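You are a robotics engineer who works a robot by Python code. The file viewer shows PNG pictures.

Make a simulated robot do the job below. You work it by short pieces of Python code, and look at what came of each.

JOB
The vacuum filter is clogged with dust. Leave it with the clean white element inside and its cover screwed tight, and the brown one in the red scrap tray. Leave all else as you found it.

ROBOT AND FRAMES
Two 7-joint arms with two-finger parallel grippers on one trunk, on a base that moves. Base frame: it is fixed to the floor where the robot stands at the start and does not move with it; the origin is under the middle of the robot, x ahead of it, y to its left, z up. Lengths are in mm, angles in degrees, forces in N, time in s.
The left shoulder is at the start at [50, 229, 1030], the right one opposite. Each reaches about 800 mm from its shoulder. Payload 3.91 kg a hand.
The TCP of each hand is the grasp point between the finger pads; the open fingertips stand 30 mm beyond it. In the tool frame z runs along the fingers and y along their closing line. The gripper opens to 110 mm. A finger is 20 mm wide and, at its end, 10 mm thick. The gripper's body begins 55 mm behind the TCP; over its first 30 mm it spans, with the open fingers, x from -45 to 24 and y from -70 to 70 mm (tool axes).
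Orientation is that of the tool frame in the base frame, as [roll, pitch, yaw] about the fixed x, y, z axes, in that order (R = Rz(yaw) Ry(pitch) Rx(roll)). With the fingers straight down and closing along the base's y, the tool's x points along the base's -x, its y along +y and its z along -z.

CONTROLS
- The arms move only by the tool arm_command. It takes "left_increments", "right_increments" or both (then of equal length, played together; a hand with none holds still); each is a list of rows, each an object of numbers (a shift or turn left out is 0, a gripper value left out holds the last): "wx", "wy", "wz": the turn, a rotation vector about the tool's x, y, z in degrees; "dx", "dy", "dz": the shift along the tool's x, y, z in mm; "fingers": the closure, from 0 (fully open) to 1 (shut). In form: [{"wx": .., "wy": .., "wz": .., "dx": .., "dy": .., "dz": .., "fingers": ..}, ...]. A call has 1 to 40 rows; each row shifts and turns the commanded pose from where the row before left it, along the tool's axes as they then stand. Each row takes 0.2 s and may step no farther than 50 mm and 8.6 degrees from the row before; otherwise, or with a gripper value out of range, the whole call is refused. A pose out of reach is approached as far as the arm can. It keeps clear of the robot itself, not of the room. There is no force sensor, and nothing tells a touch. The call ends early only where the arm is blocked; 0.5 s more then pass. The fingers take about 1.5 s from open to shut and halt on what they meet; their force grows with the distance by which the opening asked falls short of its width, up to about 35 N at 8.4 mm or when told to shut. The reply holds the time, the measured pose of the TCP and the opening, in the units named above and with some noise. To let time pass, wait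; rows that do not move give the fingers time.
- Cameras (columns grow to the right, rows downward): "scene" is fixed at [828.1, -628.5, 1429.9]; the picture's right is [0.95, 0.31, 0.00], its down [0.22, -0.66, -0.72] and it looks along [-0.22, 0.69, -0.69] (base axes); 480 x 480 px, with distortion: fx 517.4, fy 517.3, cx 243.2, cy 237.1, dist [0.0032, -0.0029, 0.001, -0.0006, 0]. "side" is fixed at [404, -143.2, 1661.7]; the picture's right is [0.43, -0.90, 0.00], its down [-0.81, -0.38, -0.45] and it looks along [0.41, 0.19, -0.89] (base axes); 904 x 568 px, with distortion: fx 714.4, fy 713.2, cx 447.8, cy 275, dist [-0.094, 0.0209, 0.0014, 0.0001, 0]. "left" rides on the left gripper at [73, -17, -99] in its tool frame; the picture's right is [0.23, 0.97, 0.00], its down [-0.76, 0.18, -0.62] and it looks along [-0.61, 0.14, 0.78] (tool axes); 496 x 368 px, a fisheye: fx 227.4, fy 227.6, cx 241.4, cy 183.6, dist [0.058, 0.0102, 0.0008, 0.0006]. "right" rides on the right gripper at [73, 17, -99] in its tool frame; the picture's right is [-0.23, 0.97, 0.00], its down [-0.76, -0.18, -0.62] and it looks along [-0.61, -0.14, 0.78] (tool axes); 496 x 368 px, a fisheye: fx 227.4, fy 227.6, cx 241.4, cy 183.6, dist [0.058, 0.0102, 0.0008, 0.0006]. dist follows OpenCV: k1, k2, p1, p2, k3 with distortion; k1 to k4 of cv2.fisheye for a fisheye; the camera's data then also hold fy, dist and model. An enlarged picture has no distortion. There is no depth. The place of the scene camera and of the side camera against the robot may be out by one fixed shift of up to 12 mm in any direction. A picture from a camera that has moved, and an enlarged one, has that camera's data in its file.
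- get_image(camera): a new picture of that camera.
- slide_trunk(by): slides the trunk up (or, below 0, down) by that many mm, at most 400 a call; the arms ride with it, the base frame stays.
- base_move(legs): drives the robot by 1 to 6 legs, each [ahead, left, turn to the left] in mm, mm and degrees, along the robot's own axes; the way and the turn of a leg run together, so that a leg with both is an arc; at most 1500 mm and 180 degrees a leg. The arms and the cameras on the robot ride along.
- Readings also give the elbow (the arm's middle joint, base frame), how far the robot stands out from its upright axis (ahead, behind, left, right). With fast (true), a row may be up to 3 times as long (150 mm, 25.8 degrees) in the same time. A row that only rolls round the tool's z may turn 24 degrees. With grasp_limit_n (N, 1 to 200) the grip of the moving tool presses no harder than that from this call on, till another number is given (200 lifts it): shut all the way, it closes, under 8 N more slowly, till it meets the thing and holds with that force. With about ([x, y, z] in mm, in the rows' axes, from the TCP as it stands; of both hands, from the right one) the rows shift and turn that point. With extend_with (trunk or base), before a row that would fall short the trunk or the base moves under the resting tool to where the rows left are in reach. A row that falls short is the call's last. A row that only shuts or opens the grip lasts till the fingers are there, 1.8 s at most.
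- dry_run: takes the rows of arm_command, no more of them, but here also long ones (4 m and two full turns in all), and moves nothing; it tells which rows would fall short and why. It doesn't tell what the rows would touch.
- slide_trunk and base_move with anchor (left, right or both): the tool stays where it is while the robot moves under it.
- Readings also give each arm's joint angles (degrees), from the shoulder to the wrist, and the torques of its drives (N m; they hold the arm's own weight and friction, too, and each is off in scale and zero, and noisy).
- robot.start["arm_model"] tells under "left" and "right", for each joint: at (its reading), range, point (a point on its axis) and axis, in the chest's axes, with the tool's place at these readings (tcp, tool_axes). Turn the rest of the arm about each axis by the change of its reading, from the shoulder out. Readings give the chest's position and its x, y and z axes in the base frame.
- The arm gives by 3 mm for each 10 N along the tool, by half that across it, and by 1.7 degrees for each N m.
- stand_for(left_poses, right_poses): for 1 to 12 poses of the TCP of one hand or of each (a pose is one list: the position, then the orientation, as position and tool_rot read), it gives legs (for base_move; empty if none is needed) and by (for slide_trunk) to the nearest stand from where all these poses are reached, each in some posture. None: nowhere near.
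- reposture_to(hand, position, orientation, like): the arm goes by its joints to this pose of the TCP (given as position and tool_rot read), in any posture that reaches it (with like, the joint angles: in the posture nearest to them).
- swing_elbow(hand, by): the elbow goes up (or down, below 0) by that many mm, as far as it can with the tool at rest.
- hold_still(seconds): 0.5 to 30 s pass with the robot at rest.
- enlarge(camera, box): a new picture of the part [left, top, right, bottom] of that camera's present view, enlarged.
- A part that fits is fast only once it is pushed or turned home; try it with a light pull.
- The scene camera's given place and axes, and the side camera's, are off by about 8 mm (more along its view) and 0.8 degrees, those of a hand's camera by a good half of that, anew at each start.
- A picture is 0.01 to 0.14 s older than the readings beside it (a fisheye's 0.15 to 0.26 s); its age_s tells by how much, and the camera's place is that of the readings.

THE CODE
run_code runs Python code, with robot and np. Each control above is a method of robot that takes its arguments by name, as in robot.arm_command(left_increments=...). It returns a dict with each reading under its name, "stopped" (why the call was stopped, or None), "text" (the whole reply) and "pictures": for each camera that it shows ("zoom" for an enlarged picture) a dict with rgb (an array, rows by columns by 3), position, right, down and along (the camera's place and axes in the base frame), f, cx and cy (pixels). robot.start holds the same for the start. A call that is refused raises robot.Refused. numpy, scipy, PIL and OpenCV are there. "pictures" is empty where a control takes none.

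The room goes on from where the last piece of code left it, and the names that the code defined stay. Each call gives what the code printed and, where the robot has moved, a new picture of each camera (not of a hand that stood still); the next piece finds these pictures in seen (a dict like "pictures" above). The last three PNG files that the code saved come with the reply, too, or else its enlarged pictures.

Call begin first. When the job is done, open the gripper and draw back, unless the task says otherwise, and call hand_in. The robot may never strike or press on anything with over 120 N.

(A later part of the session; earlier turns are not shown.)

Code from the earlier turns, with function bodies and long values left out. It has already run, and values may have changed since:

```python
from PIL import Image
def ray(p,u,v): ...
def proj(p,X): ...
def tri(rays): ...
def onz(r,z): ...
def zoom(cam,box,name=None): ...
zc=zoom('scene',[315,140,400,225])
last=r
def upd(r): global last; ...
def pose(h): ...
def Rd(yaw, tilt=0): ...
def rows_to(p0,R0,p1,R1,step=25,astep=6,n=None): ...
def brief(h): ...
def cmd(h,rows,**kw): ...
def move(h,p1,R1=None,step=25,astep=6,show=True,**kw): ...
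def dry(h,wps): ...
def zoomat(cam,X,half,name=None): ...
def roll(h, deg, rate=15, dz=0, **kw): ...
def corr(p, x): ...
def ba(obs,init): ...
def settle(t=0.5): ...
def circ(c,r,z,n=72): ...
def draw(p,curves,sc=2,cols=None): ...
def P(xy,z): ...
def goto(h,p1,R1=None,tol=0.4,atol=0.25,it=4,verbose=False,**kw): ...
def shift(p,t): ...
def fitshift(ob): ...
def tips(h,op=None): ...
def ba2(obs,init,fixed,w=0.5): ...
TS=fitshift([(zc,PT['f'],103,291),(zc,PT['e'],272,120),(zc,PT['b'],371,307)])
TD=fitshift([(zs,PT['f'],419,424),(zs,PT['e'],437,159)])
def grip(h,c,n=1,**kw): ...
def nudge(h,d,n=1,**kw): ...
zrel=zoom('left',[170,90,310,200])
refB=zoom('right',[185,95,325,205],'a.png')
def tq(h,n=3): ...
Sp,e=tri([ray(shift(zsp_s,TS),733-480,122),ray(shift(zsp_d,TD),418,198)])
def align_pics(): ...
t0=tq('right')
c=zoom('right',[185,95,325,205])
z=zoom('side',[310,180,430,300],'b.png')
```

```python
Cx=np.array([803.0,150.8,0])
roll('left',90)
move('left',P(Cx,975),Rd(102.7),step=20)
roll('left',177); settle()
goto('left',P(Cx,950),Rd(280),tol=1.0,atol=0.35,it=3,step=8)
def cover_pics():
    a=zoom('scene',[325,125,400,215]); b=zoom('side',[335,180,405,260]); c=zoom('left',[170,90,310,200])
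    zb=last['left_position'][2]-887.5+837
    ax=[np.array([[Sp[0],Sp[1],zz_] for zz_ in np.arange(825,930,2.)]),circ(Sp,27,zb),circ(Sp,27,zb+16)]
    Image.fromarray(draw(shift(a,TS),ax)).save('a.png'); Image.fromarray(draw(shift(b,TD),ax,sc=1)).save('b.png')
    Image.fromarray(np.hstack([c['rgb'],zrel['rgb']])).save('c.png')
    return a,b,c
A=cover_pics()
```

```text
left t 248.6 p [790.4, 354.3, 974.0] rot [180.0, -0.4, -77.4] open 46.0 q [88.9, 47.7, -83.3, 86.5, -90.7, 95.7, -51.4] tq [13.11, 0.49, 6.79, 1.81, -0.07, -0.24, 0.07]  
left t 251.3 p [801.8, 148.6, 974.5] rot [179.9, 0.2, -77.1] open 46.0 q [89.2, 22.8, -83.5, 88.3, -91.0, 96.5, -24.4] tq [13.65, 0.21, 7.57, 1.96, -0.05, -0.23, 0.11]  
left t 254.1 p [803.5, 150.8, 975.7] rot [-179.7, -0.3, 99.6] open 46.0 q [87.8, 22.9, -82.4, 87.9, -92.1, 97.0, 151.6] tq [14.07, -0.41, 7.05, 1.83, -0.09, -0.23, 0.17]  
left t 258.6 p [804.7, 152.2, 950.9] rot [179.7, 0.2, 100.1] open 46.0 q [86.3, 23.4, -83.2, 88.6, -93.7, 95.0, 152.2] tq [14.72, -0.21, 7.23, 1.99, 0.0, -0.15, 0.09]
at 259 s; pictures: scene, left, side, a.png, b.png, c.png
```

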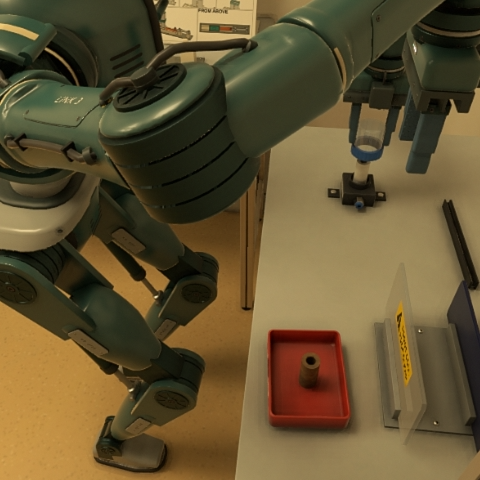

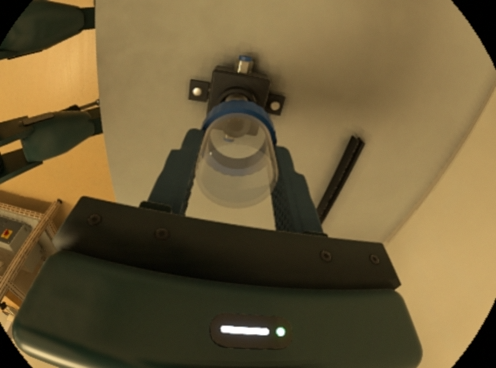

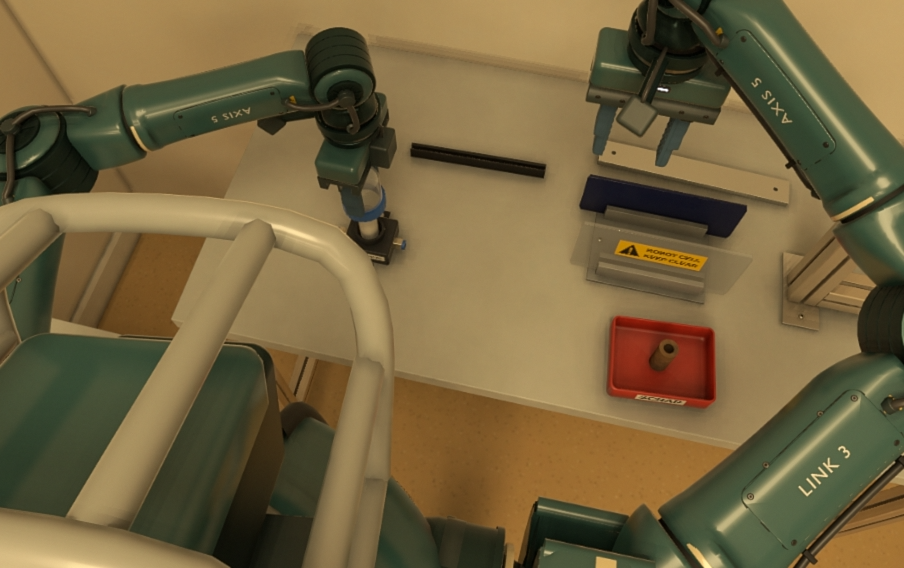

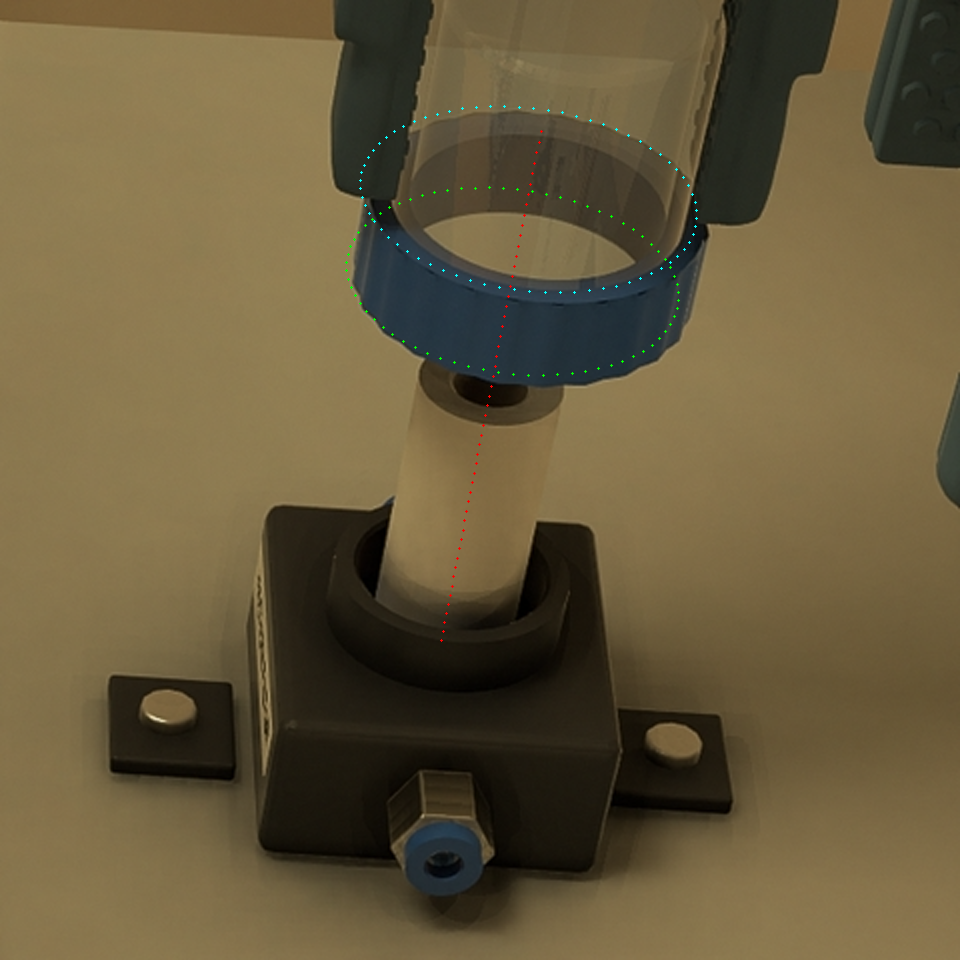

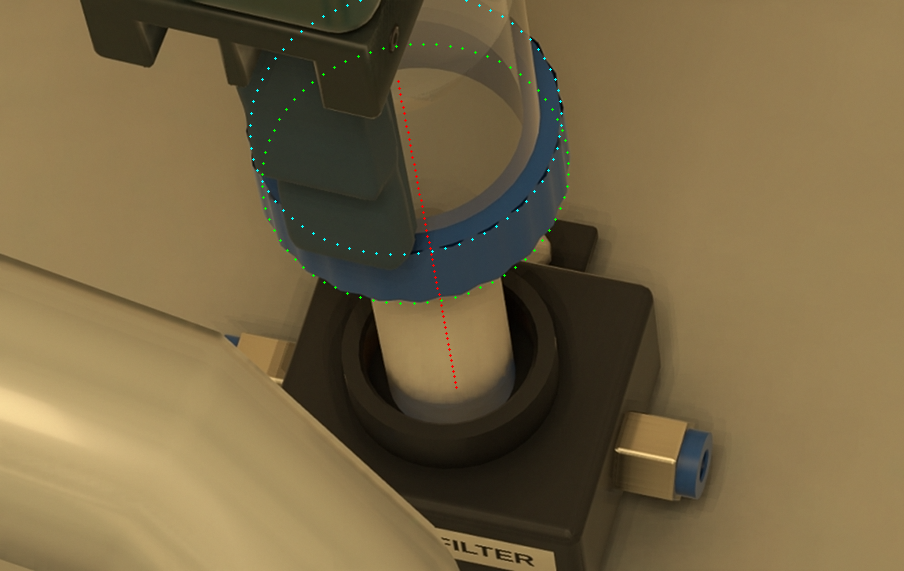

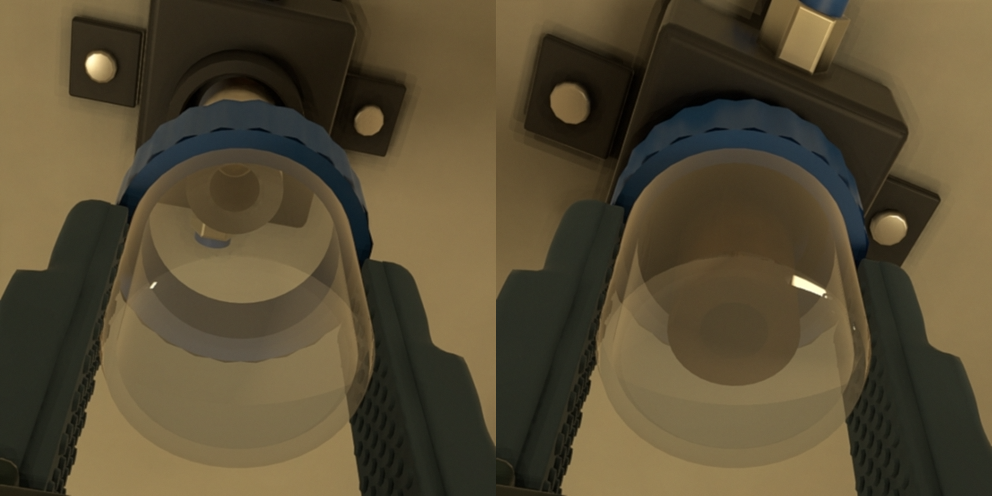

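```python
nudge('left',[-1.2,-0.7,-25],n=6)
nudge('left',[0,0,-27],n=8); settle(); brief('left')
A=cover_pics()
```

```text
left t 260.2 p [803.2, 149.8, 924.3] rot [179.8, 0.2, 100.1] open 46.0 q [84.0, 23.4, -84.6, 88.7, -95.7, 92.6, 152.3] tq [13.74, -0.55, 7.09, 2.02, -0.08, -0.19, 0.09]  
left t 262.1 p [803.9, 150.5, 897.9] rot [179.7, 0.2, 100.1] open 46.0 q [81.6, 23.3, -86.0, 88.2, -97.9, 90.1, 152.0] tq [13.71, -0.77, 6.95, 2.26, -0.07, -0.25, 0.07]  
left t 262.6 p [803.8, 150.4, 897.7] rot [179.8, 0.2, 100.1] open 46.0 q [81.6, 23.3, -86.0, 88.2, -97.9, 90.1, 152.0] tq [14.25, -0.41, 7.3, 2.57, -0.02, -0.13, 0.14]
at 263 s; pictures: scene, left, side, a.png, b.png, c.png
```

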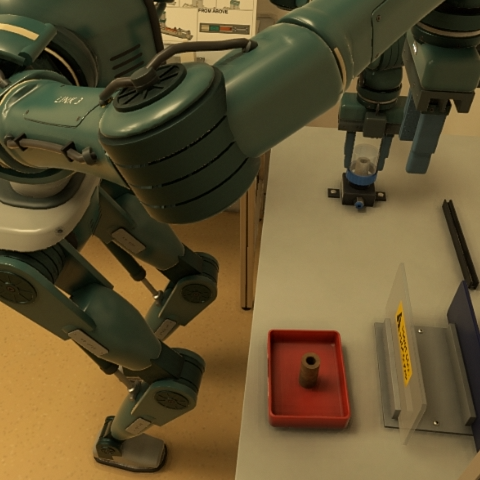

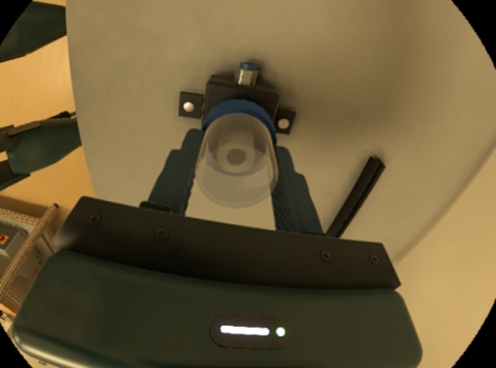

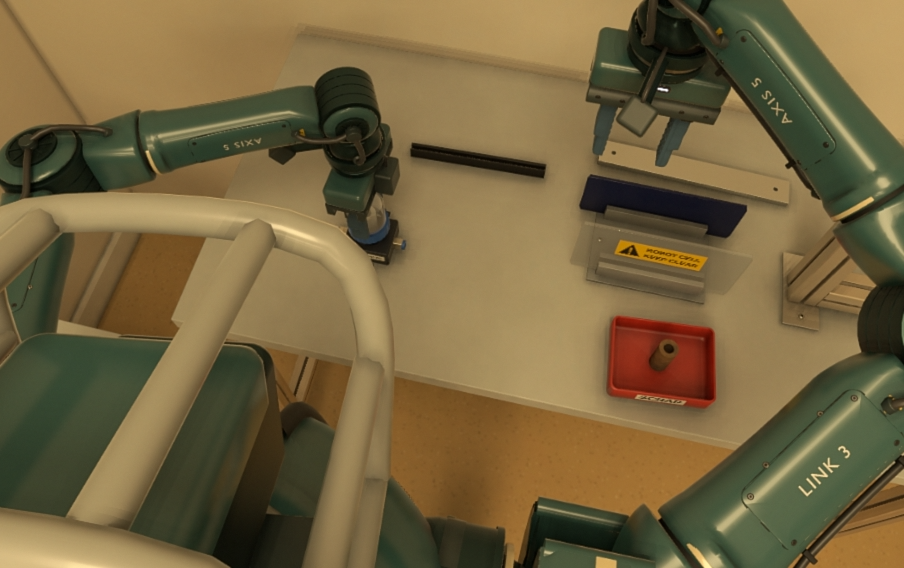

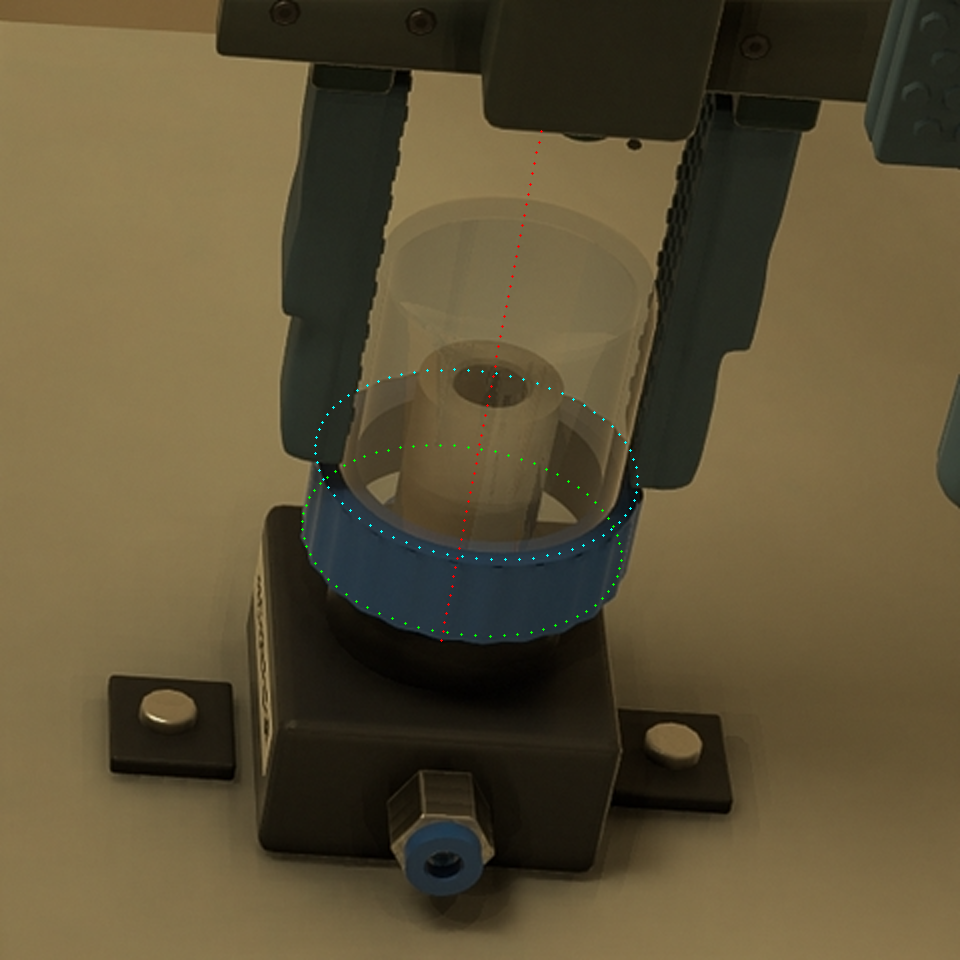

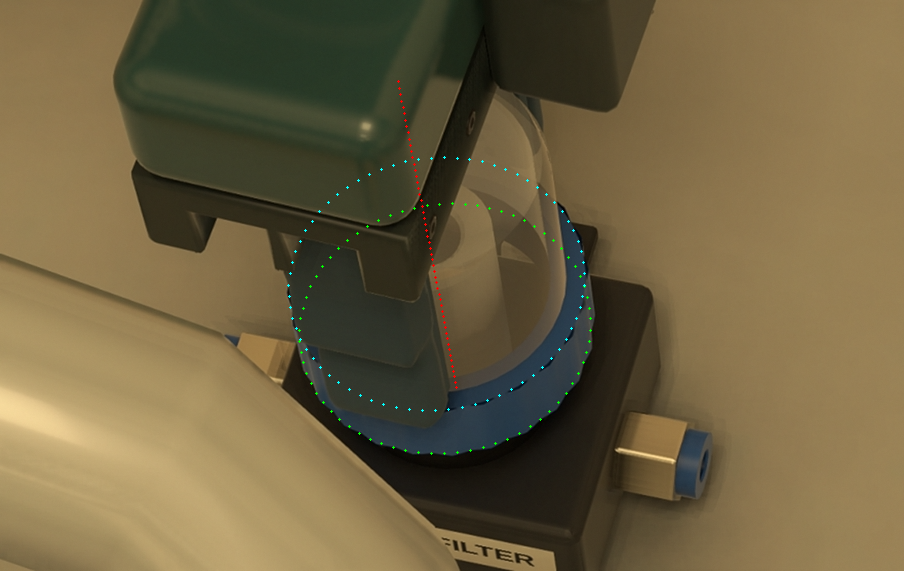

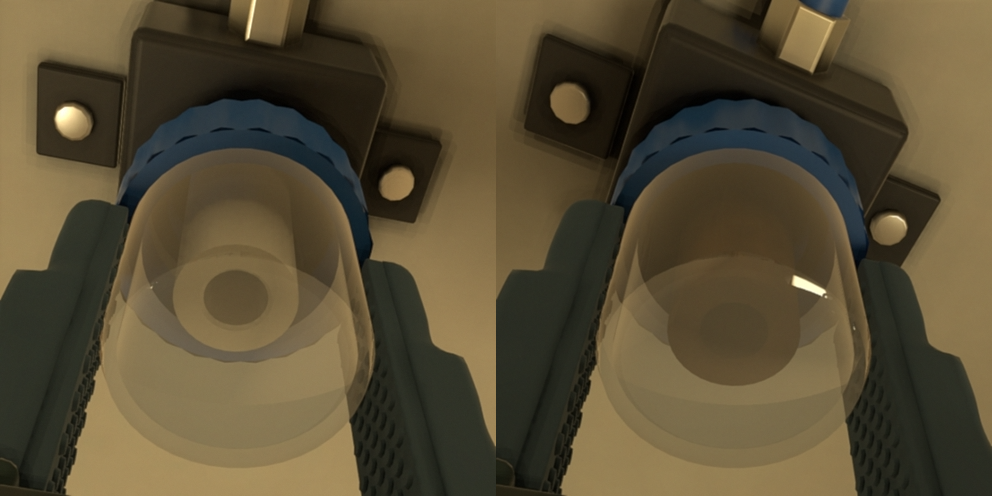

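```python
t0L=tq('left'); print(t0L.round(2))
nudge('left',[-0.4,0.2,-4],n=2)
for i in range(9):
    nudge('left',[0,0,-1.5]); t=tq('left',2); print('   ',(t-t0L).round(2),last['left_position'])
    if (t-t0L)[0]<-2.0: break
z=zoom('scene',[315,140,400,225],'a.png')
```

```text
[14.23  0.11  7.11  2.5   0.02 -0.11  0.1 ]
left t 264.9 p [804.4, 150.8, 893.5] rot [179.7, 0.2, 100.1] open 46.0 q [81.2, 23.4, -86.2, 88.1, -98.2, 89.8, 151.9] tq [14.12, -0.61, 7.04, 2.34, -0.06, -0.13, 0.11]  
left t 265.6 p [803.0, 151.3, 892.9] rot [179.7, 0.2, 100.1] open 46.0 q [81.0, 23.4, -86.3, 88.3, -98.4, 89.6, 152.0] tq [13.81, 0.01, 6.81, 2.29, 0.05, -0.06, 0.1]  
    [ 0.1  -0.65  0.12  0.01 -0.07 -0.02 -0.01] [803.2, 151.3, 892.9]
left t 267.0 p [803.9, 150.2, 889.7] rot [179.8, 0.2, 100.1] open 46.0 q [80.8, 23.4, -86.4, 88.2, -98.6, 89.4, 151.9] tq [13.84, -0.32, 7.02, 2.59, -0.04, -0.15, 0.06]  
    [-0.23 -0.07  0.17  0.27 -0.03 -0.01  0.03] [803.9, 150.2, 889.7]
left t 268.5 p [802.9, 150.7, 889.8] rot [180.0, 0.2, 100.1] open 46.0 q [80.7, 23.3, -86.4, 87.8, -98.5, 89.3, 151.7] tq [14.01, -0.09, 7.09, 1.6, -0.48, -0.24, 0.03]  
    [ 0.51  0.39  0.19 -0.64 -0.6  -0.09 -0.01] [802.9, 150.7, 889.7]
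left t 270.0 p [801.8, 150.3, 888.2] rot [180.0, 0.2, 100.1] open 46.0 q [80.6, 23.2, -86.5, 87.8, -98.5, 89.3, 151.7] tq [14.58, 0.43, 7.88, 1.32, -0.66, -0.33, 0.07]  
    [ 0.59  0.77  0.31 -0.91 -0.78 -0.28  0.02] [801.8, 150.3, 888.2]
left t 271.4 p [801.8, 150.3, 888.2] rot [180.0, 0.2, 100.1] open 46.0 q [80.6, 23.2, -86.5, 87.8, -98.5, 89.3, 151.7] tq [13.29, 0.3, 7.01, 1.48, -0.73, -0.55, 0.14]  
    [-0.23  0.15 -0.31 -0.71 -0.62 -0.36  0.03] [801.8, 150.3, 888.2]
left t 272.9 p [801.8, 150.3, 888.2] rot [180.0, 0.2, 100.1] open 46.0 q [80.5, 23.2, -86.5, 87.7, -98.6, 89.3, 151.7] tq [12.04, -0.36, 5.89, 1.59, -0.77, -0.62, 0.09]  
    [-1.44  0.09 -1.2  -1.09 -0.68 -0.49 -0.  ] [801.8, 150.3, 888.2]
left t 274.3 p [801.8, 150.3, 888.2] rot [180.0, 0.2, 100.1] open 46.0 q [80.5, 23.2, -86.5, 87.7, -98.6, 89.3, 151.7] tq [11.14, -0.05, 5.59, 1.07, -0.79, -0.7, 0.03]  
    [-2.35 -0.07 -1.55 -0.86 -0.72 -0.56  0.03] [801.8, 150.3, 888.2]
at 275 s; pictures: scene, left, side, a.png
```

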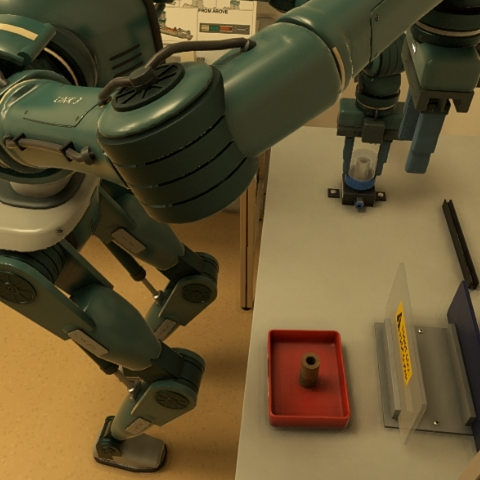

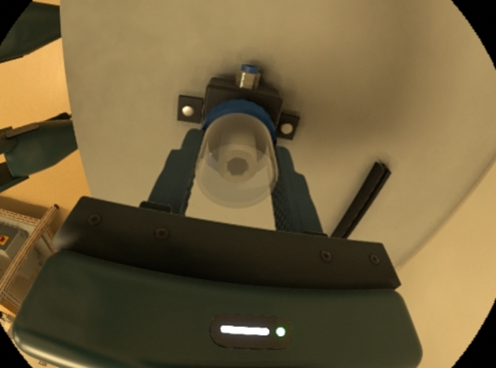

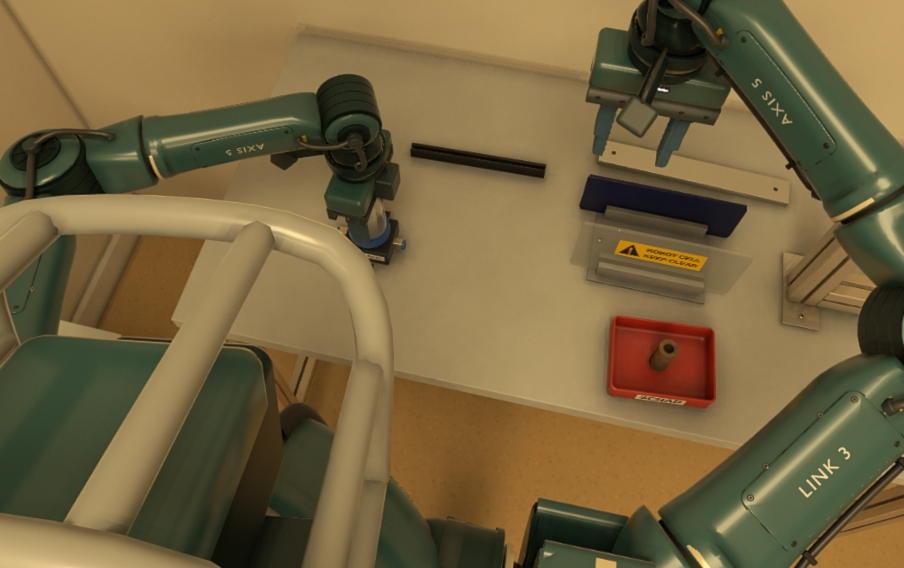

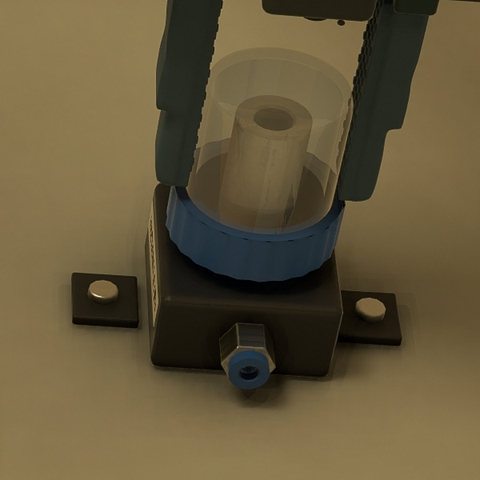

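```python
nudge('left',[-0.6,0,0])
tot=0
def screw(nsteps=13,step=24,lim=-0.35):
    global tot
    for i in range(nsteps):
        roll('left',-step,rate=8,dz=-step*2/360); tot+=step
        if last['stopped'] or last['left_joint torques'][6]<lim: print('torque rise'); break
    print('total',tot)
screw()
z=zoom('scene',[315,140,400,225],'a.png'); c=zoom('left',[170,90,310,200],'b.png')
```

```text
left t 275.6 p [801.8, 150.3, 888.2] rot [180.0, 0.2, 100.1] open 46.0 q [80.5, 23.1, -86.5, 87.7, -98.6, 89.3, 151.6] tq [12.17, 0.5, 5.58, 1.22, -0.66, -0.68, 0.14]  
left t 276.6 p [801.5, 150.3, 888.1] rot [180.0, 0.2, 76.0] open 46.0 q [81.1, 23.3, -87.3, 87.8, -98.0, 88.8, 127.8] tq [11.82, 0.67, 4.79, 1.89, -0.31, -0.1, 0.05]  
left t 277.5 p [801.8, 151.2, 888.0] rot [179.9, 0.2, 52.1] open 46.0 q [81.6, 23.3, -88.0, 87.8, -97.4, 88.3, 103.8] tq [12.15, 1.09, 4.81, 2.09, -0.34, -0.29, 0.09]  
left t 278.4 p [801.6, 151.4, 887.9] rot [180.0, 0.2, 28.1] open 46.0 q [82.1, 23.3, -88.8, 87.8, -97.0, 87.9, 79.9] tq [12.07, 0.65, 4.98, 1.55, -0.32, -0.23, 0.03]  
left t 279.3 p [801.6, 151.7, 887.8] rot [180.0, 0.2, 4.2] open 46.0 q [82.6, 23.3, -89.4, 87.7, -96.5, 87.4, 55.9] tq [11.91, 0.76, 4.77, 1.36, -0.61, -0.22, 0.02]  
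left t 280.2 p [802.9, 151.5, 887.1] rot [-180.0, 0.1, -19.8] open 46.0 q [83.1, 23.3, -90.1, 87.7, -96.1, 87.0, 32.0] tq [12.67, 0.6, 6.58, 1.38, -0.55, -0.74, 0.07]  
left t 281.1 p [803.1, 151.8, 887.0] rot [180.0, 0.0, -44.1] open 46.0 q [84.4, 23.4, -91.7, 87.9, -95.0, 85.9, 8.0] tq [12.65, -0.54, 5.72, 2.0, -0.36, -0.38, 0.05]  
left t 282.0 p [803.3, 151.9, 886.9] rot [-180.0, -0.2, -67.9] open 45.9 q [84.7, 23.4, -92.1, 87.9, -94.7, 85.6, -15.9] tq [12.3, 0.15, 5.59, 1.51, -0.19, -0.36, 0.07]  
left t 283.0 p [803.5, 150.1, 887.2] rot [-180.0, 0.0, -91.8] open 45.9 q [84.9, 23.3, -92.5, 87.7, -94.4, 85.3, -39.9] tq [11.73, -0.35, 5.04, 1.94, -0.29, -0.46, 0.03]  
left t 283.9 p [803.7, 150.0, 887.1] rot [179.9, 0.1, -115.7] open 45.9 q [85.2, 23.2, -92.9, 87.7, -94.2, 85.1, -63.8] tq [11.73, -1.51, 5.8, 2.57, 0.15, -0.45, 0.06]  
left t 284.8 p [804.0, 149.8, 887.0] rot [-180.0, -0.2, -139.8] open 45.9 q [85.4, 23.2, -93.2, 87.6, -93.9, 84.8, -87.8] tq [12.55, -0.71, 6.28, 1.85, -0.23, -0.8, 0.03]  
left t 285.7 p [803.8, 150.3, 886.4] rot [179.9, 0.0, -163.8] open 45.9 q [85.7, 23.2, -93.6, 87.7, -93.8, 84.6, -111.7] tq [12.18, -1.14, 5.46, 2.65, 0.08, -0.36, 0.02]  
left t 286.7 p [803.8, 150.1, 886.3] rot [180.0, 0.1, 172.2] open 45.9 q [87.1, 23.1, -95.2, 87.8, -92.4, 83.6, -135.7] tq [12.44, 0.64, 5.34, 2.59, 0.0, 0.07, 0.0]  
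left t 287.6 p [803.7, 149.8, 886.2] rot [-180.0, 0.0, 148.1] open 45.9 q [87.2, 23.1, -95.3, 87.8, -92.4, 83.5, -159.6] tq [12.4, 0.93, 5.36, 2.17, 0.06, 0.13, 0.08]  
total 312
at 288 s; pictures: scene, left, side, a.png, b.png
```

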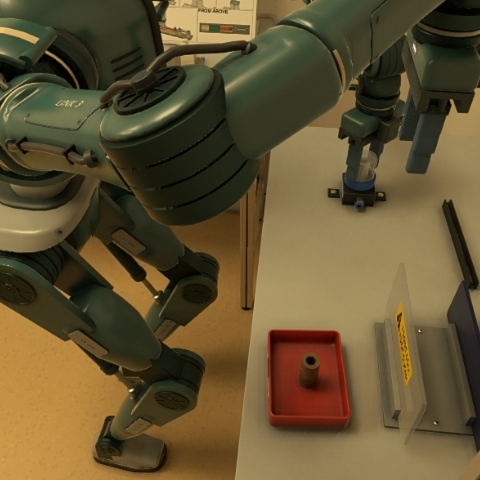

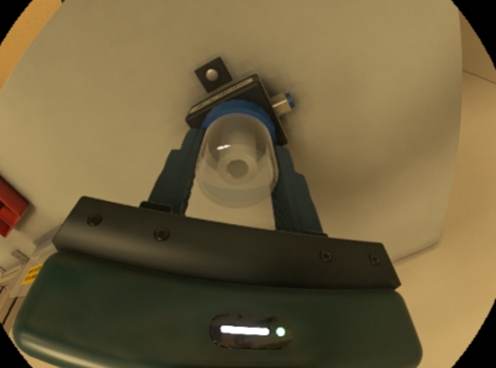

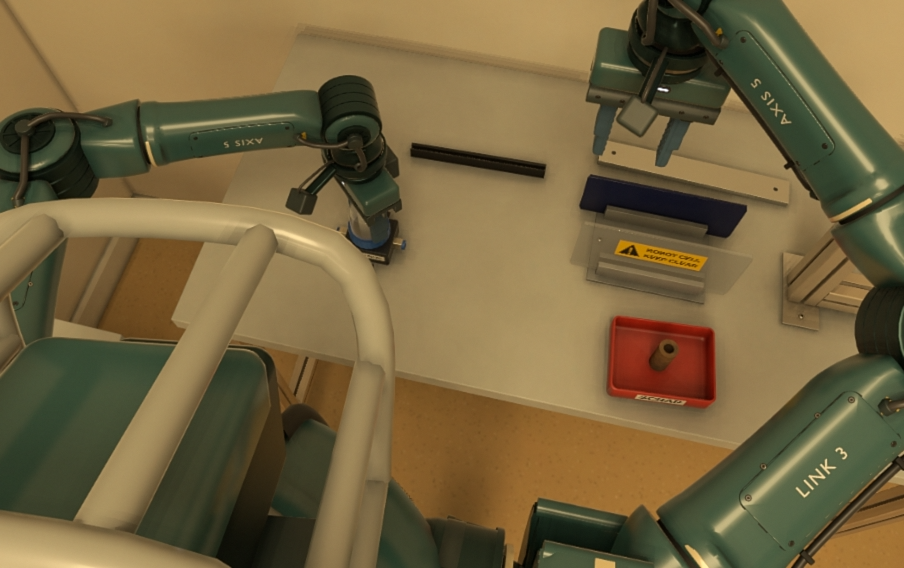

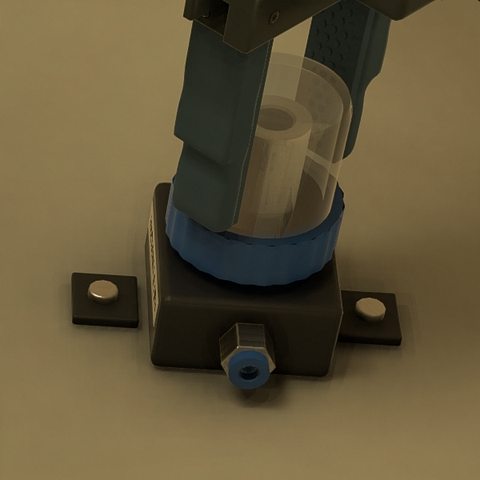

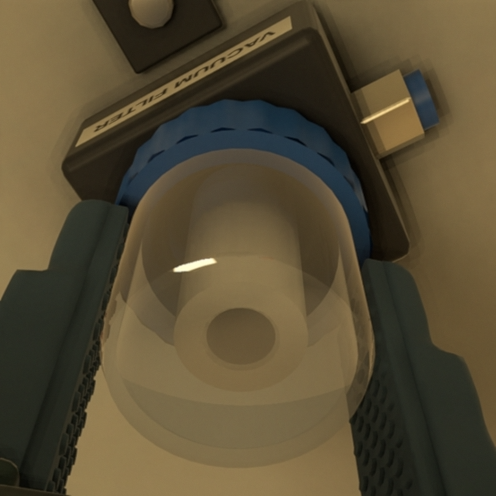

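```python
def regrip(zt,yaw=280,relief=2.5):
    nudge('left',[0,0,relief])
    grip('left',0.36)
    cur=(last['left_tool_rot'][2]-180)%360
    if last['left_joint angles'][6]<-100 and cur>200: cur-=360
    roll('left',yaw-cur,rate=20); settle()
    goto('left',P(Cx,zt),Rd(yaw),tol=1.0,atol=0.4,it=2)
    grip('left',1.0); settle(); brief('left')
regrip(885.5)
nudge('left',[0,0,-1.5]); screw()
regrip(884,relief=1.5)
nudge('left',[0,0,-1.5]); screw()
z=zoom('scene',[315,140,400,225],'a.png'); c=zoom('left',[170,90,310,200],'b.png')
```

```text
left t 287.9 p [803.7, 149.8, 886.2] rot [-180.0, 0.0, 148.0] open 45.9 q [87.2, 23.1, -95.3, 87.8, -92.4, 83.5, -159.6] tq [13.59, 0.06, 6.18, 2.49, 0.36, 0.16, 0.13]  
left t 288.7 p [802.7, 150.9, 885.8] rot [-180.0, 0.0, 148.0] open 69.8 q [87.1, 23.1, -95.4, 88.1, -92.5, 83.4, -159.4] tq [14.0, 0.39, 7.26, 2.34, -0.02, -0.14, 0.09]  
left t 292.3 p [802.8, 150.4, 886.1] rot [179.5, 0.3, 100.0] open 69.8 q [83.9, 23.8, -89.7, 88.7, -95.7, 87.3, 152.3] tq [13.99, 0.18, 7.23, 1.96, -0.03, -0.2, 0.04]  
left t 294.9 p [803.5, 151.1, 885.2] rot [-179.8, -0.1, 99.8] open 69.8 q [83.8, 23.2, -89.9, 87.8, -95.4, 87.7, 151.7] tq [14.28, 0.37, 7.02, 2.37, -0.04, -0.15, 0.12]  
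left t 296.1 p [803.4, 151.2, 885.2] rot [-179.7, -0.1, 99.8] open 46.2 q [83.8, 23.2, -89.9, 87.7, -95.4, 87.7, 151.7] tq [14.36, 0.12, 7.49, 1.65, -0.41, -0.32, 0.06]  
left t 296.6 p [803.4, 151.2, 885.2] rot [-179.7, -0.1, 99.8] open 46.2 q [83.8, 23.2, -89.9, 87.7, -95.4, 87.7, 151.7] tq [14.65, 0.24, 7.59, 1.39, -0.43, -0.32, 0.09]  
left t 296.9 p [803.4, 151.2, 885.2] rot [-179.7, -0.1, 99.8] open 46.2 q [83.8, 23.2, -89.9, 87.7, -95.4, 87.7, 151.6] tq [13.53, -0.29, 6.86, 1.09, -0.52, -0.46, 0.0]  
left t 297.9 p [803.3, 151.1, 885.0] rot [-179.8, -0.2, 76.2] open 46.3 q [84.1, 23.0, -90.3, 87.5, -95.2, 87.5, 128.1] tq [14.04, -1.21, 6.84, 0.81, -0.84, -0.96, 0.12]  
left t 298.8 p [803.2, 151.2, 884.9] rot [-179.7, 0.0, 52.0] open 46.2 q [84.4, 23.1, -90.7, 87.8, -95.0, 87.2, 104.0] tq [13.67, -0.91, 6.7, 1.5, -0.34, -0.57, 0.06]  
left t 299.7 p [803.1, 151.2, 884.8] rot [-179.8, 0.0, 28.1] open 46.2 q [84.6, 23.1, -91.1, 87.7, -94.7, 86.8, 80.0] tq [13.75, 0.19, 6.52, 0.55, -0.75, -0.56, 0.08]  
left t 300.6 p [802.7, 150.1, 884.1] rot [-179.8, 0.1, 4.0] open 46.2 q [84.9, 23.1, -91.5, 87.7, -94.5, 86.6, 56.0] tq [14.7, -1.05, 7.3, 0.85, -0.69, -0.85, 0.12]  
left t 301.5 p [802.7, 150.2, 884.0] rot [-179.8, 0.1, -19.9] open 46.2 q [85.2, 23.2, -91.9, 87.9, -94.4, 86.3, 32.3] tq [14.18, -1.29, 7.81, 1.42, -0.44, -0.84, 0.04]  
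left t 302.6 p [802.7, 150.3, 883.9] rot [-179.8, 0.1, -43.8] open 46.2 q [85.4, 23.2, -92.2, 88.0, -94.2, 86.0, 8.5] tq [14.34, -0.64, 7.1, 1.32, -0.26, -0.78, 0.04]  
left t 303.6 p [802.8, 150.3, 883.7] rot [-179.9, 0.1, -67.9] open 46.2 q [85.6, 23.2, -92.5, 87.9, -94.1, 85.7, -15.7] tq [14.5, -0.72, 7.02, 1.3, -0.75, -0.95, 0.04]  
left t 304.5 p [802.9, 150.3, 883.6] rot [-179.9, 0.1, -91.8] open 46.2 q [85.7, 23.3, -92.7, 88.0, -93.9, 85.5, -39.6] tq [13.69, -0.72, 7.09, 1.28, -0.31, -0.63, 0.01]  
left t 305.4 p [802.1, 150.8, 883.5] rot [180.0, 0.0, -115.9] open 46.2 q [85.9, 23.3, -93.0, 87.9, -93.7, 85.2, -63.8] tq [14.75, 0.17, 6.62, 0.51, -0.71, -0.43, 0.05]  
left t 306.4 p [802.1, 150.8, 883.4] rot [-179.9, 0.1, -139.8] open 46.2 q [87.3, 23.2, -94.6, 88.0, -92.3, 84.2, -87.6] tq [14.23, -0.8, 7.71, 1.07, -0.32, -0.8, -0.01]  
left t 307.4 p [802.2, 150.7, 883.3] rot [-179.9, 0.0, -163.9] open 46.2 q [87.3, 23.2, -94.6, 87.9, -92.2, 84.2, -111.9] tq [14.45, -0.12, 6.73, 0.69, -0.71, -1.1, 0.02]  
left t 308.3 p [802.2, 150.6, 883.2] rot [-179.8, -0.1, 172.1] open 46.2 q [87.4, 23.2, -94.6, 87.9, -92.1, 84.1, -135.8] tq [14.54, -0.76, 7.68, 0.75, -0.35, -0.6, 0.09]  
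left t 309.2 p [802.2, 150.6, 883.0] rot [-179.7, 0.0, 148.2] open 46.2 q [87.4, 23.2, -94.7, 87.9, -92.0, 84.2, -159.6] tq [14.61, -0.72, 7.58, 1.52, -0.41, -0.76, 0.0]  
total 624
left t 309.5 p [802.2, 150.6, 883.0] rot [-179.7, 0.0, 148.2] open 46.2 q [87.4, 23.2, -94.7, 87.9, -92.0, 84.2, -159.6] tq [16.47, -0.28, 8.62, 1.59, -0.36, -0.65, 0.11]  
left t 310.3 p [804.8, 150.4, 885.7] rot [-179.8, 0.0, 147.7] open 70.2 q [87.6, 23.0, -94.5, 87.6, -91.9, 84.4, -160.3] tq [14.52, -0.53, 7.17, 1.78, 0.03, -0.1, 0.09]  
left t 314.1 p [804.0, 150.4, 884.7] rot [-179.9, -0.2, 100.1] open 70.2 q [85.0, 23.2, -90.6, 87.8, -94.5, 87.4, 152.2] tq [13.88, -0.85, 6.96, 1.61, -0.07, -0.2, 0.04]  
left t 315.6 p [802.6, 151.3, 883.7] rot [-179.9, 0.3, 100.1] open 70.2 q [84.8, 23.7, -90.4, 88.4, -94.5, 87.0, 152.3] tq [14.08, -0.6, 6.95, 2.23, 0.02, -0.1, 0.15]  
left t 316.8 p [802.8, 151.3, 883.7] rot [-179.9, 0.3, 100.1] open 46.4 q [84.8, 23.7, -90.4, 88.4, -94.5, 87.0, 152.3] tq [13.85, -0.17, 6.92, 2.49, -0.03, -0.15, 0.06]  
left t 317.3 p [802.8, 151.3, 883.7] rot [-179.9, 0.3, 100.1] open 46.4 q [84.8, 23.7, -90.4, 88.4, -94.5, 87.0, 152.3] tq [14.36, -0.21, 6.85, 2.68, 0.01, -0.17, 0.12]  
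left t 317.8 p [802.8, 151.3, 883.7] rot [180.0, 0.3, 100.1] open 46.4 q [84.8, 23.7, -90.4, 88.4, -94.6, 87.0, 152.3] tq [11.36, 0.22, 6.17, 2.88, 0.4, -0.06, 0.12]  
left t 318.8 p [803.1, 151.3, 883.6] rot [-180.0, 0.4, 75.9] open 46.4 q [85.0, 23.6, -90.7, 88.1, -94.2, 86.9, 127.8] tq [12.86, -0.52, 5.59, 2.34, 0.09, -0.14, 0.04]  
left t 319.7 p [802.4, 150.1, 882.7] rot [-180.0, 0.3, 52.1] open 46.4 q [85.2, 23.5, -91.0, 87.9, -94.0, 86.8, 103.9] tq [12.59, -0.81, 5.67, 2.22, -0.02, -0.15, 0.08]  
left t 320.6 p [802.6, 149.9, 882.6] rot [180.0, 0.4, 28.2] open 46.4 q [85.4, 23.3, -91.3, 87.8, -93.8, 86.8, 80.1] tq [12.77, -1.49, 6.16, 2.86, 0.44, -0.25, 0.05]  
left t 321.5 p [802.7, 149.6, 882.5] rot [-180.0, 0.2, 3.9] open 46.4 q [85.6, 23.2, -91.6, 87.6, -93.6, 86.7, 55.9] tq [12.73, 0.2, 5.82, 2.08, 0.03, -0.5, 0.01]  
left t 322.4 p [804.1, 150.6, 883.3] rot [-179.9, 0.1, -19.8] open 46.4 q [85.8, 23.2, -91.9, 87.8, -93.6, 86.5, 32.2] tq [11.88, -0.66, 5.57, 2.66, 0.43, 0.02, 0.07]  
left t 323.5 p [803.9, 150.3, 883.2] rot [180.0, 0.1, -44.2] open 46.4 q [85.9, 23.2, -92.1, 87.9, -93.5, 86.3, 7.9] tq [12.52, 1.4, 5.61, 2.07, 0.1, -0.04, 0.09]  
left t 324.5 p [803.7, 150.2, 883.1] rot [-179.9, 0.1, -67.9] open 46.4 q [86.7, 23.2, -93.4, 87.9, -92.8, 85.3, -15.7] tq [14.02, 1.63, 6.11, 1.21, -0.24, -0.07, -0.01]  
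left t 325.4 p [802.8, 149.7, 883.2] rot [179.9, 0.0, -91.8] open 46.4 q [86.8, 23.1, -93.5, 88.0, -92.8, 85.2, -39.5] tq [13.29, 0.81, 7.2, 1.53, -0.13, -0.53, 0.07]  
left t 326.3 p [802.6, 149.8, 883.1] rot [180.0, 0.0, -115.7] open 46.4 q [86.9, 23.3, -93.7, 88.2, -92.7, 85.0, -63.4] tq [13.8, 1.52, 6.34, 1.15, -0.39, -0.07, 0.05]  
left t 327.4 p [802.3, 150.0, 883.0] rot [180.0, 0.0, -140.1] open 46.4 q [87.0, 23.3, -93.8, 88.2, -92.6, 84.9, -87.8] tq [14.24, 1.7, 7.07, 1.4, -0.53, -0.07, 0.0]  
left t 328.3 p [802.9, 151.5, 882.7] rot [-180.0, -0.1, -163.7] open 46.4 q [87.0, 23.4, -93.9, 88.3, -92.6, 84.8, -111.3] tq [14.46, 1.5, 6.55, 1.08, -0.48, 0.03, 0.02]  
left t 329.2 p [802.9, 151.8, 882.5] rot [180.0, -0.1, 172.0] open 46.4 q [87.1, 23.3, -94.0, 88.2, -92.5, 84.7, -135.7] tq [15.2, 1.37, 7.35, 1.31, -0.81, -0.58, 0.16]  
left t 330.1 p [803.0, 152.0, 882.4] rot [-179.9, 0.0, 148.1] open 46.4 q [87.2, 23.4, -94.1, 88.3, -92.5, 84.6, -159.6] tq [14.33, 0.7, 7.01, 0.86, -0.3, -0.32, 0.05]  
total 936
at 330 s; pictures: scene, left, side, a.png, b.png
```

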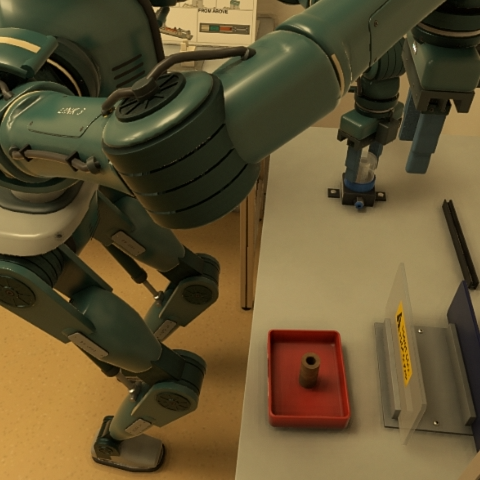

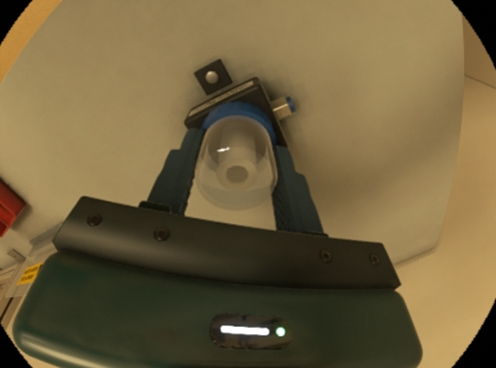

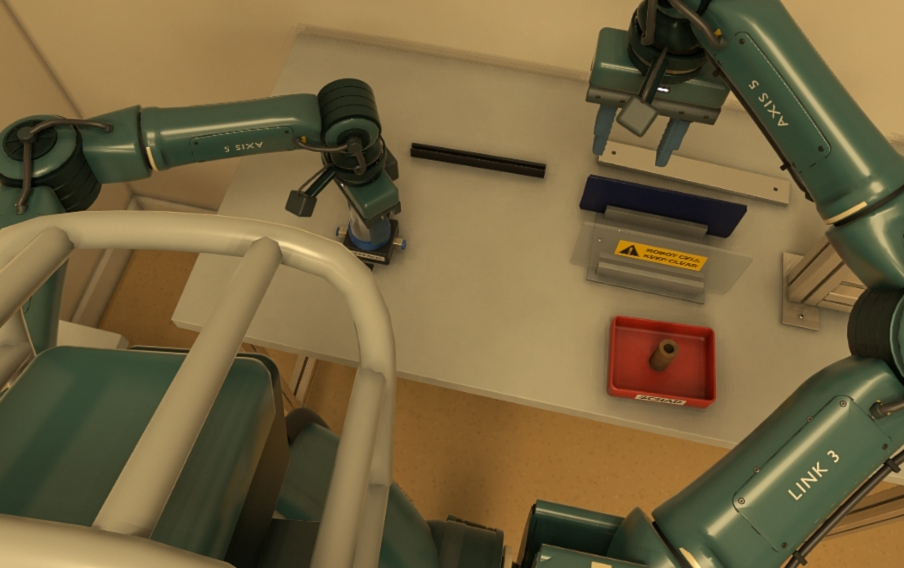

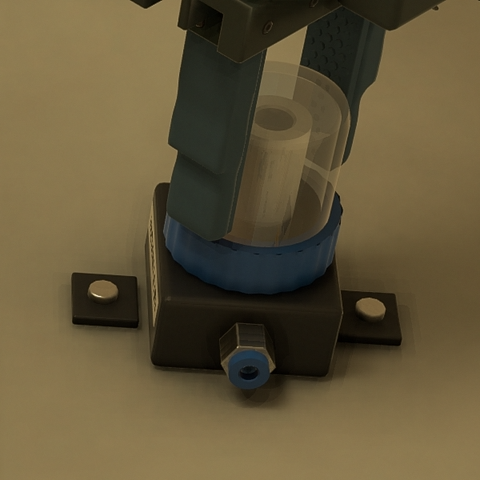

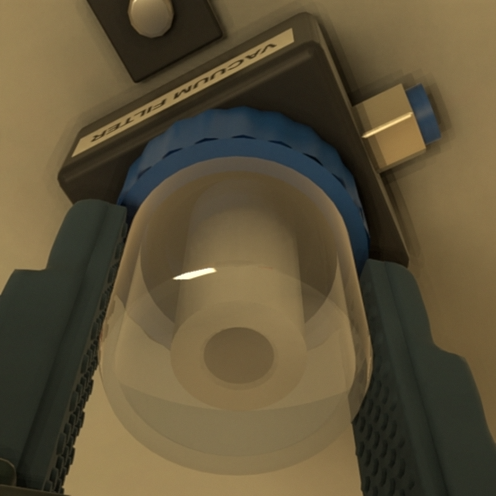

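```python
print(last['chest position'],last['robot x, y, heading'])
regrip(882.5,relief=0.01)
nudge('left',[0,0,-1.0])
c0=zoom('left',[170,90,310,200])
screw(4)
screw(20,step=6,lim=-0.3)
c1=zoom('left',[170,90,310,200])
Image.fromarray(np.hstack([c0['rgb'],c1['rgb']])).save('a.png')
```

```text
[344.1, -25.9, 1116.8] [343.9, -24.8, 12.7]
left t 330.3 p [803.0, 152.0, 882.4] rot [-180.0, 0.0, 148.0] open 46.4 q [87.1, 23.4, -94.1, 88.3, -92.5, 84.6, -159.6] tq [14.22, 0.39, 7.28, 1.04, -0.51, -0.33, 0.12]  
left t 331.1 p [802.9, 152.7, 881.2] rot [-180.0, 0.0, 148.0] open 70.4 q [87.1, 23.3, -94.1, 88.0, -92.5, 84.7, -159.9] tq [13.98, -0.57, 7.37, 1.78, -0.02, -0.12, 0.16]  
left t 334.8 p [803.5, 149.4, 882.4] rot [-179.8, 0.3, 100.2] open 70.4 q [85.0, 23.4, -90.2, 87.9, -94.2, 87.5, 152.1] tq [13.24, -0.3, 6.94, 2.25, -0.05, -0.25, 0.13]  
left t 337.2 p [803.1, 151.1, 882.9] rot [-179.8, -0.2, 100.0] open 70.4 q [85.2, 23.1, -90.4, 87.8, -94.3, 87.8, 152.1] tq [13.83, 0.4, 6.9, 2.59, -0.04, -0.07, 0.09]  
left t 338.4 p [802.8, 150.3, 882.2] rot [-179.8, -0.2, 100.0] open 45.3 q [85.2, 23.2, -90.4, 88.0, -94.3, 87.9, 152.2] tq [14.08, -0.14, 6.88, 1.83, -0.03, -0.11, 0.11]  
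left t 338.9 p [802.8, 150.3, 882.2] rot [-179.8, -0.2, 100.0] open 45.3 q [85.2, 23.2, -90.4, 88.0, -94.3, 87.9, 152.2] tq [14.36, 0.01, 7.0, 2.25, -0.09, -0.11, 0.12]  
left t 339.2 p [802.8, 150.3, 882.2] rot [-179.8, -0.2, 100.0] open 45.3 q [85.2, 23.2, -90.4, 88.0, -94.3, 87.9, 152.2] tq [12.73, -0.78, 6.57, 1.73, -0.14, -0.22, 0.06]  
left t 340.2 p [802.7, 150.3, 882.0] rot [-179.8, -0.2, 76.2] open 45.3 q [85.4, 23.2, -90.7, 88.0, -94.2, 87.6, 128.4] tq [12.46, -0.7, 5.58, 2.1, 0.06, 0.0, 0.03]  
left t 341.2 p [802.6, 150.3, 881.9] rot [-179.7, -0.2, 52.1] open 45.3 q [85.6, 23.3, -91.0, 88.3, -94.1, 87.3, 104.5] tq [13.27, -0.15, 5.8, 1.62, -0.08, 0.23, 0.01]  
left t 342.2 p [802.6, 150.4, 881.8] rot [-179.9, -0.1, 28.0] open 45.3 q [86.0, 23.3, -92.2, 88.3, -93.9, 86.2, 80.5] tq [13.77, 0.39, 6.62, 2.64, 0.04, -0.16, 0.02]  
left t 343.3 p [802.0, 151.2, 882.4] rot [-179.9, -0.2, 3.9] open 45.3 q [86.1, 23.4, -92.5, 88.4, -93.8, 85.9, 56.3] tq [13.11, 0.89, 6.01, 1.84, -0.18, 0.44, 0.0]  
total 1032
left t 343.8 p [802.0, 151.2, 882.4] rot [-179.8, -0.1, -1.8] open 45.3 q [86.1, 23.4, -92.5, 88.4, -93.8, 85.9, 50.7] tq [13.23, 1.27, 5.64, 1.79, -0.12, 0.5, 0.07]  
left t 344.4 p [802.0, 151.2, 882.4] rot [-179.8, -0.2, -7.9] open 45.3 q [86.2, 23.4, -92.6, 88.4, -93.7, 85.8, 44.6] tq [14.19, -0.37, 6.84, 1.64, -0.04, 0.35, 0.05]  
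left t 344.9 p [802.0, 151.2, 882.3] rot [-179.8, -0.2, -14.0] open 45.3 q [86.2, 23.4, -92.6, 88.4, -93.7, 85.8, 38.6] tq [14.84, -0.88, 6.56, 1.62, -0.17, 0.16, 0.05]  
left t 345.4 p [801.9, 151.3, 882.3] rot [-179.8, -0.2, -19.8] open 45.3 q [86.2, 23.5, -92.6, 88.5, -93.6, 85.7, 32.8] tq [14.14, -1.39, 6.45, 2.28, 0.19, 0.36, 0.09]  
left t 345.9 p [801.9, 151.3, 882.3] rot [-179.9, -0.2, -25.5] open 45.3 q [86.3, 23.4, -92.7, 88.5, -93.6, 85.7, 27.0] tq [12.84, -1.26, 6.03, 3.4, 0.22, 0.12, 0.05]  
left t 346.4 p [802.0, 151.3, 882.2] rot [-179.9, -0.3, -31.7] open 45.3 q [86.3, 23.4, -92.7, 88.4, -93.5, 85.6, 20.7] tq [12.94, -0.61, 6.17, 2.63, 0.01, -0.15, -0.15]  
left t 346.9 p [802.0, 151.3, 882.2] rot [-179.8, -0.2, -37.5] open 45.3 q [86.3, 23.5, -92.8, 88.5, -93.5, 85.5, 14.9] tq [12.67, -1.41, 6.24, 2.67, 0.36, 0.11, -0.12]  
left t 347.4 p [802.0, 151.4, 882.2] rot [-179.9, -0.3, -43.7] open 45.3 q [86.3, 23.5, -92.8, 88.4, -93.4, 85.5, 8.7] tq [13.35, -0.06, 5.93, 2.23, -0.12, 0.32, -0.21]  
left t 347.9 p [802.1, 151.3, 882.1] rot [-179.8, 0.1, -47.6] open 45.9 q [86.4, 23.2, -92.9, 88.0, -93.2, 85.8, 4.7] tq [13.27, -1.38, 6.25, 2.45, -0.21, 0.1, -1.19]  
torque rise
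total 1086
at 348 s; pictures: scene, left, side, a.png
```

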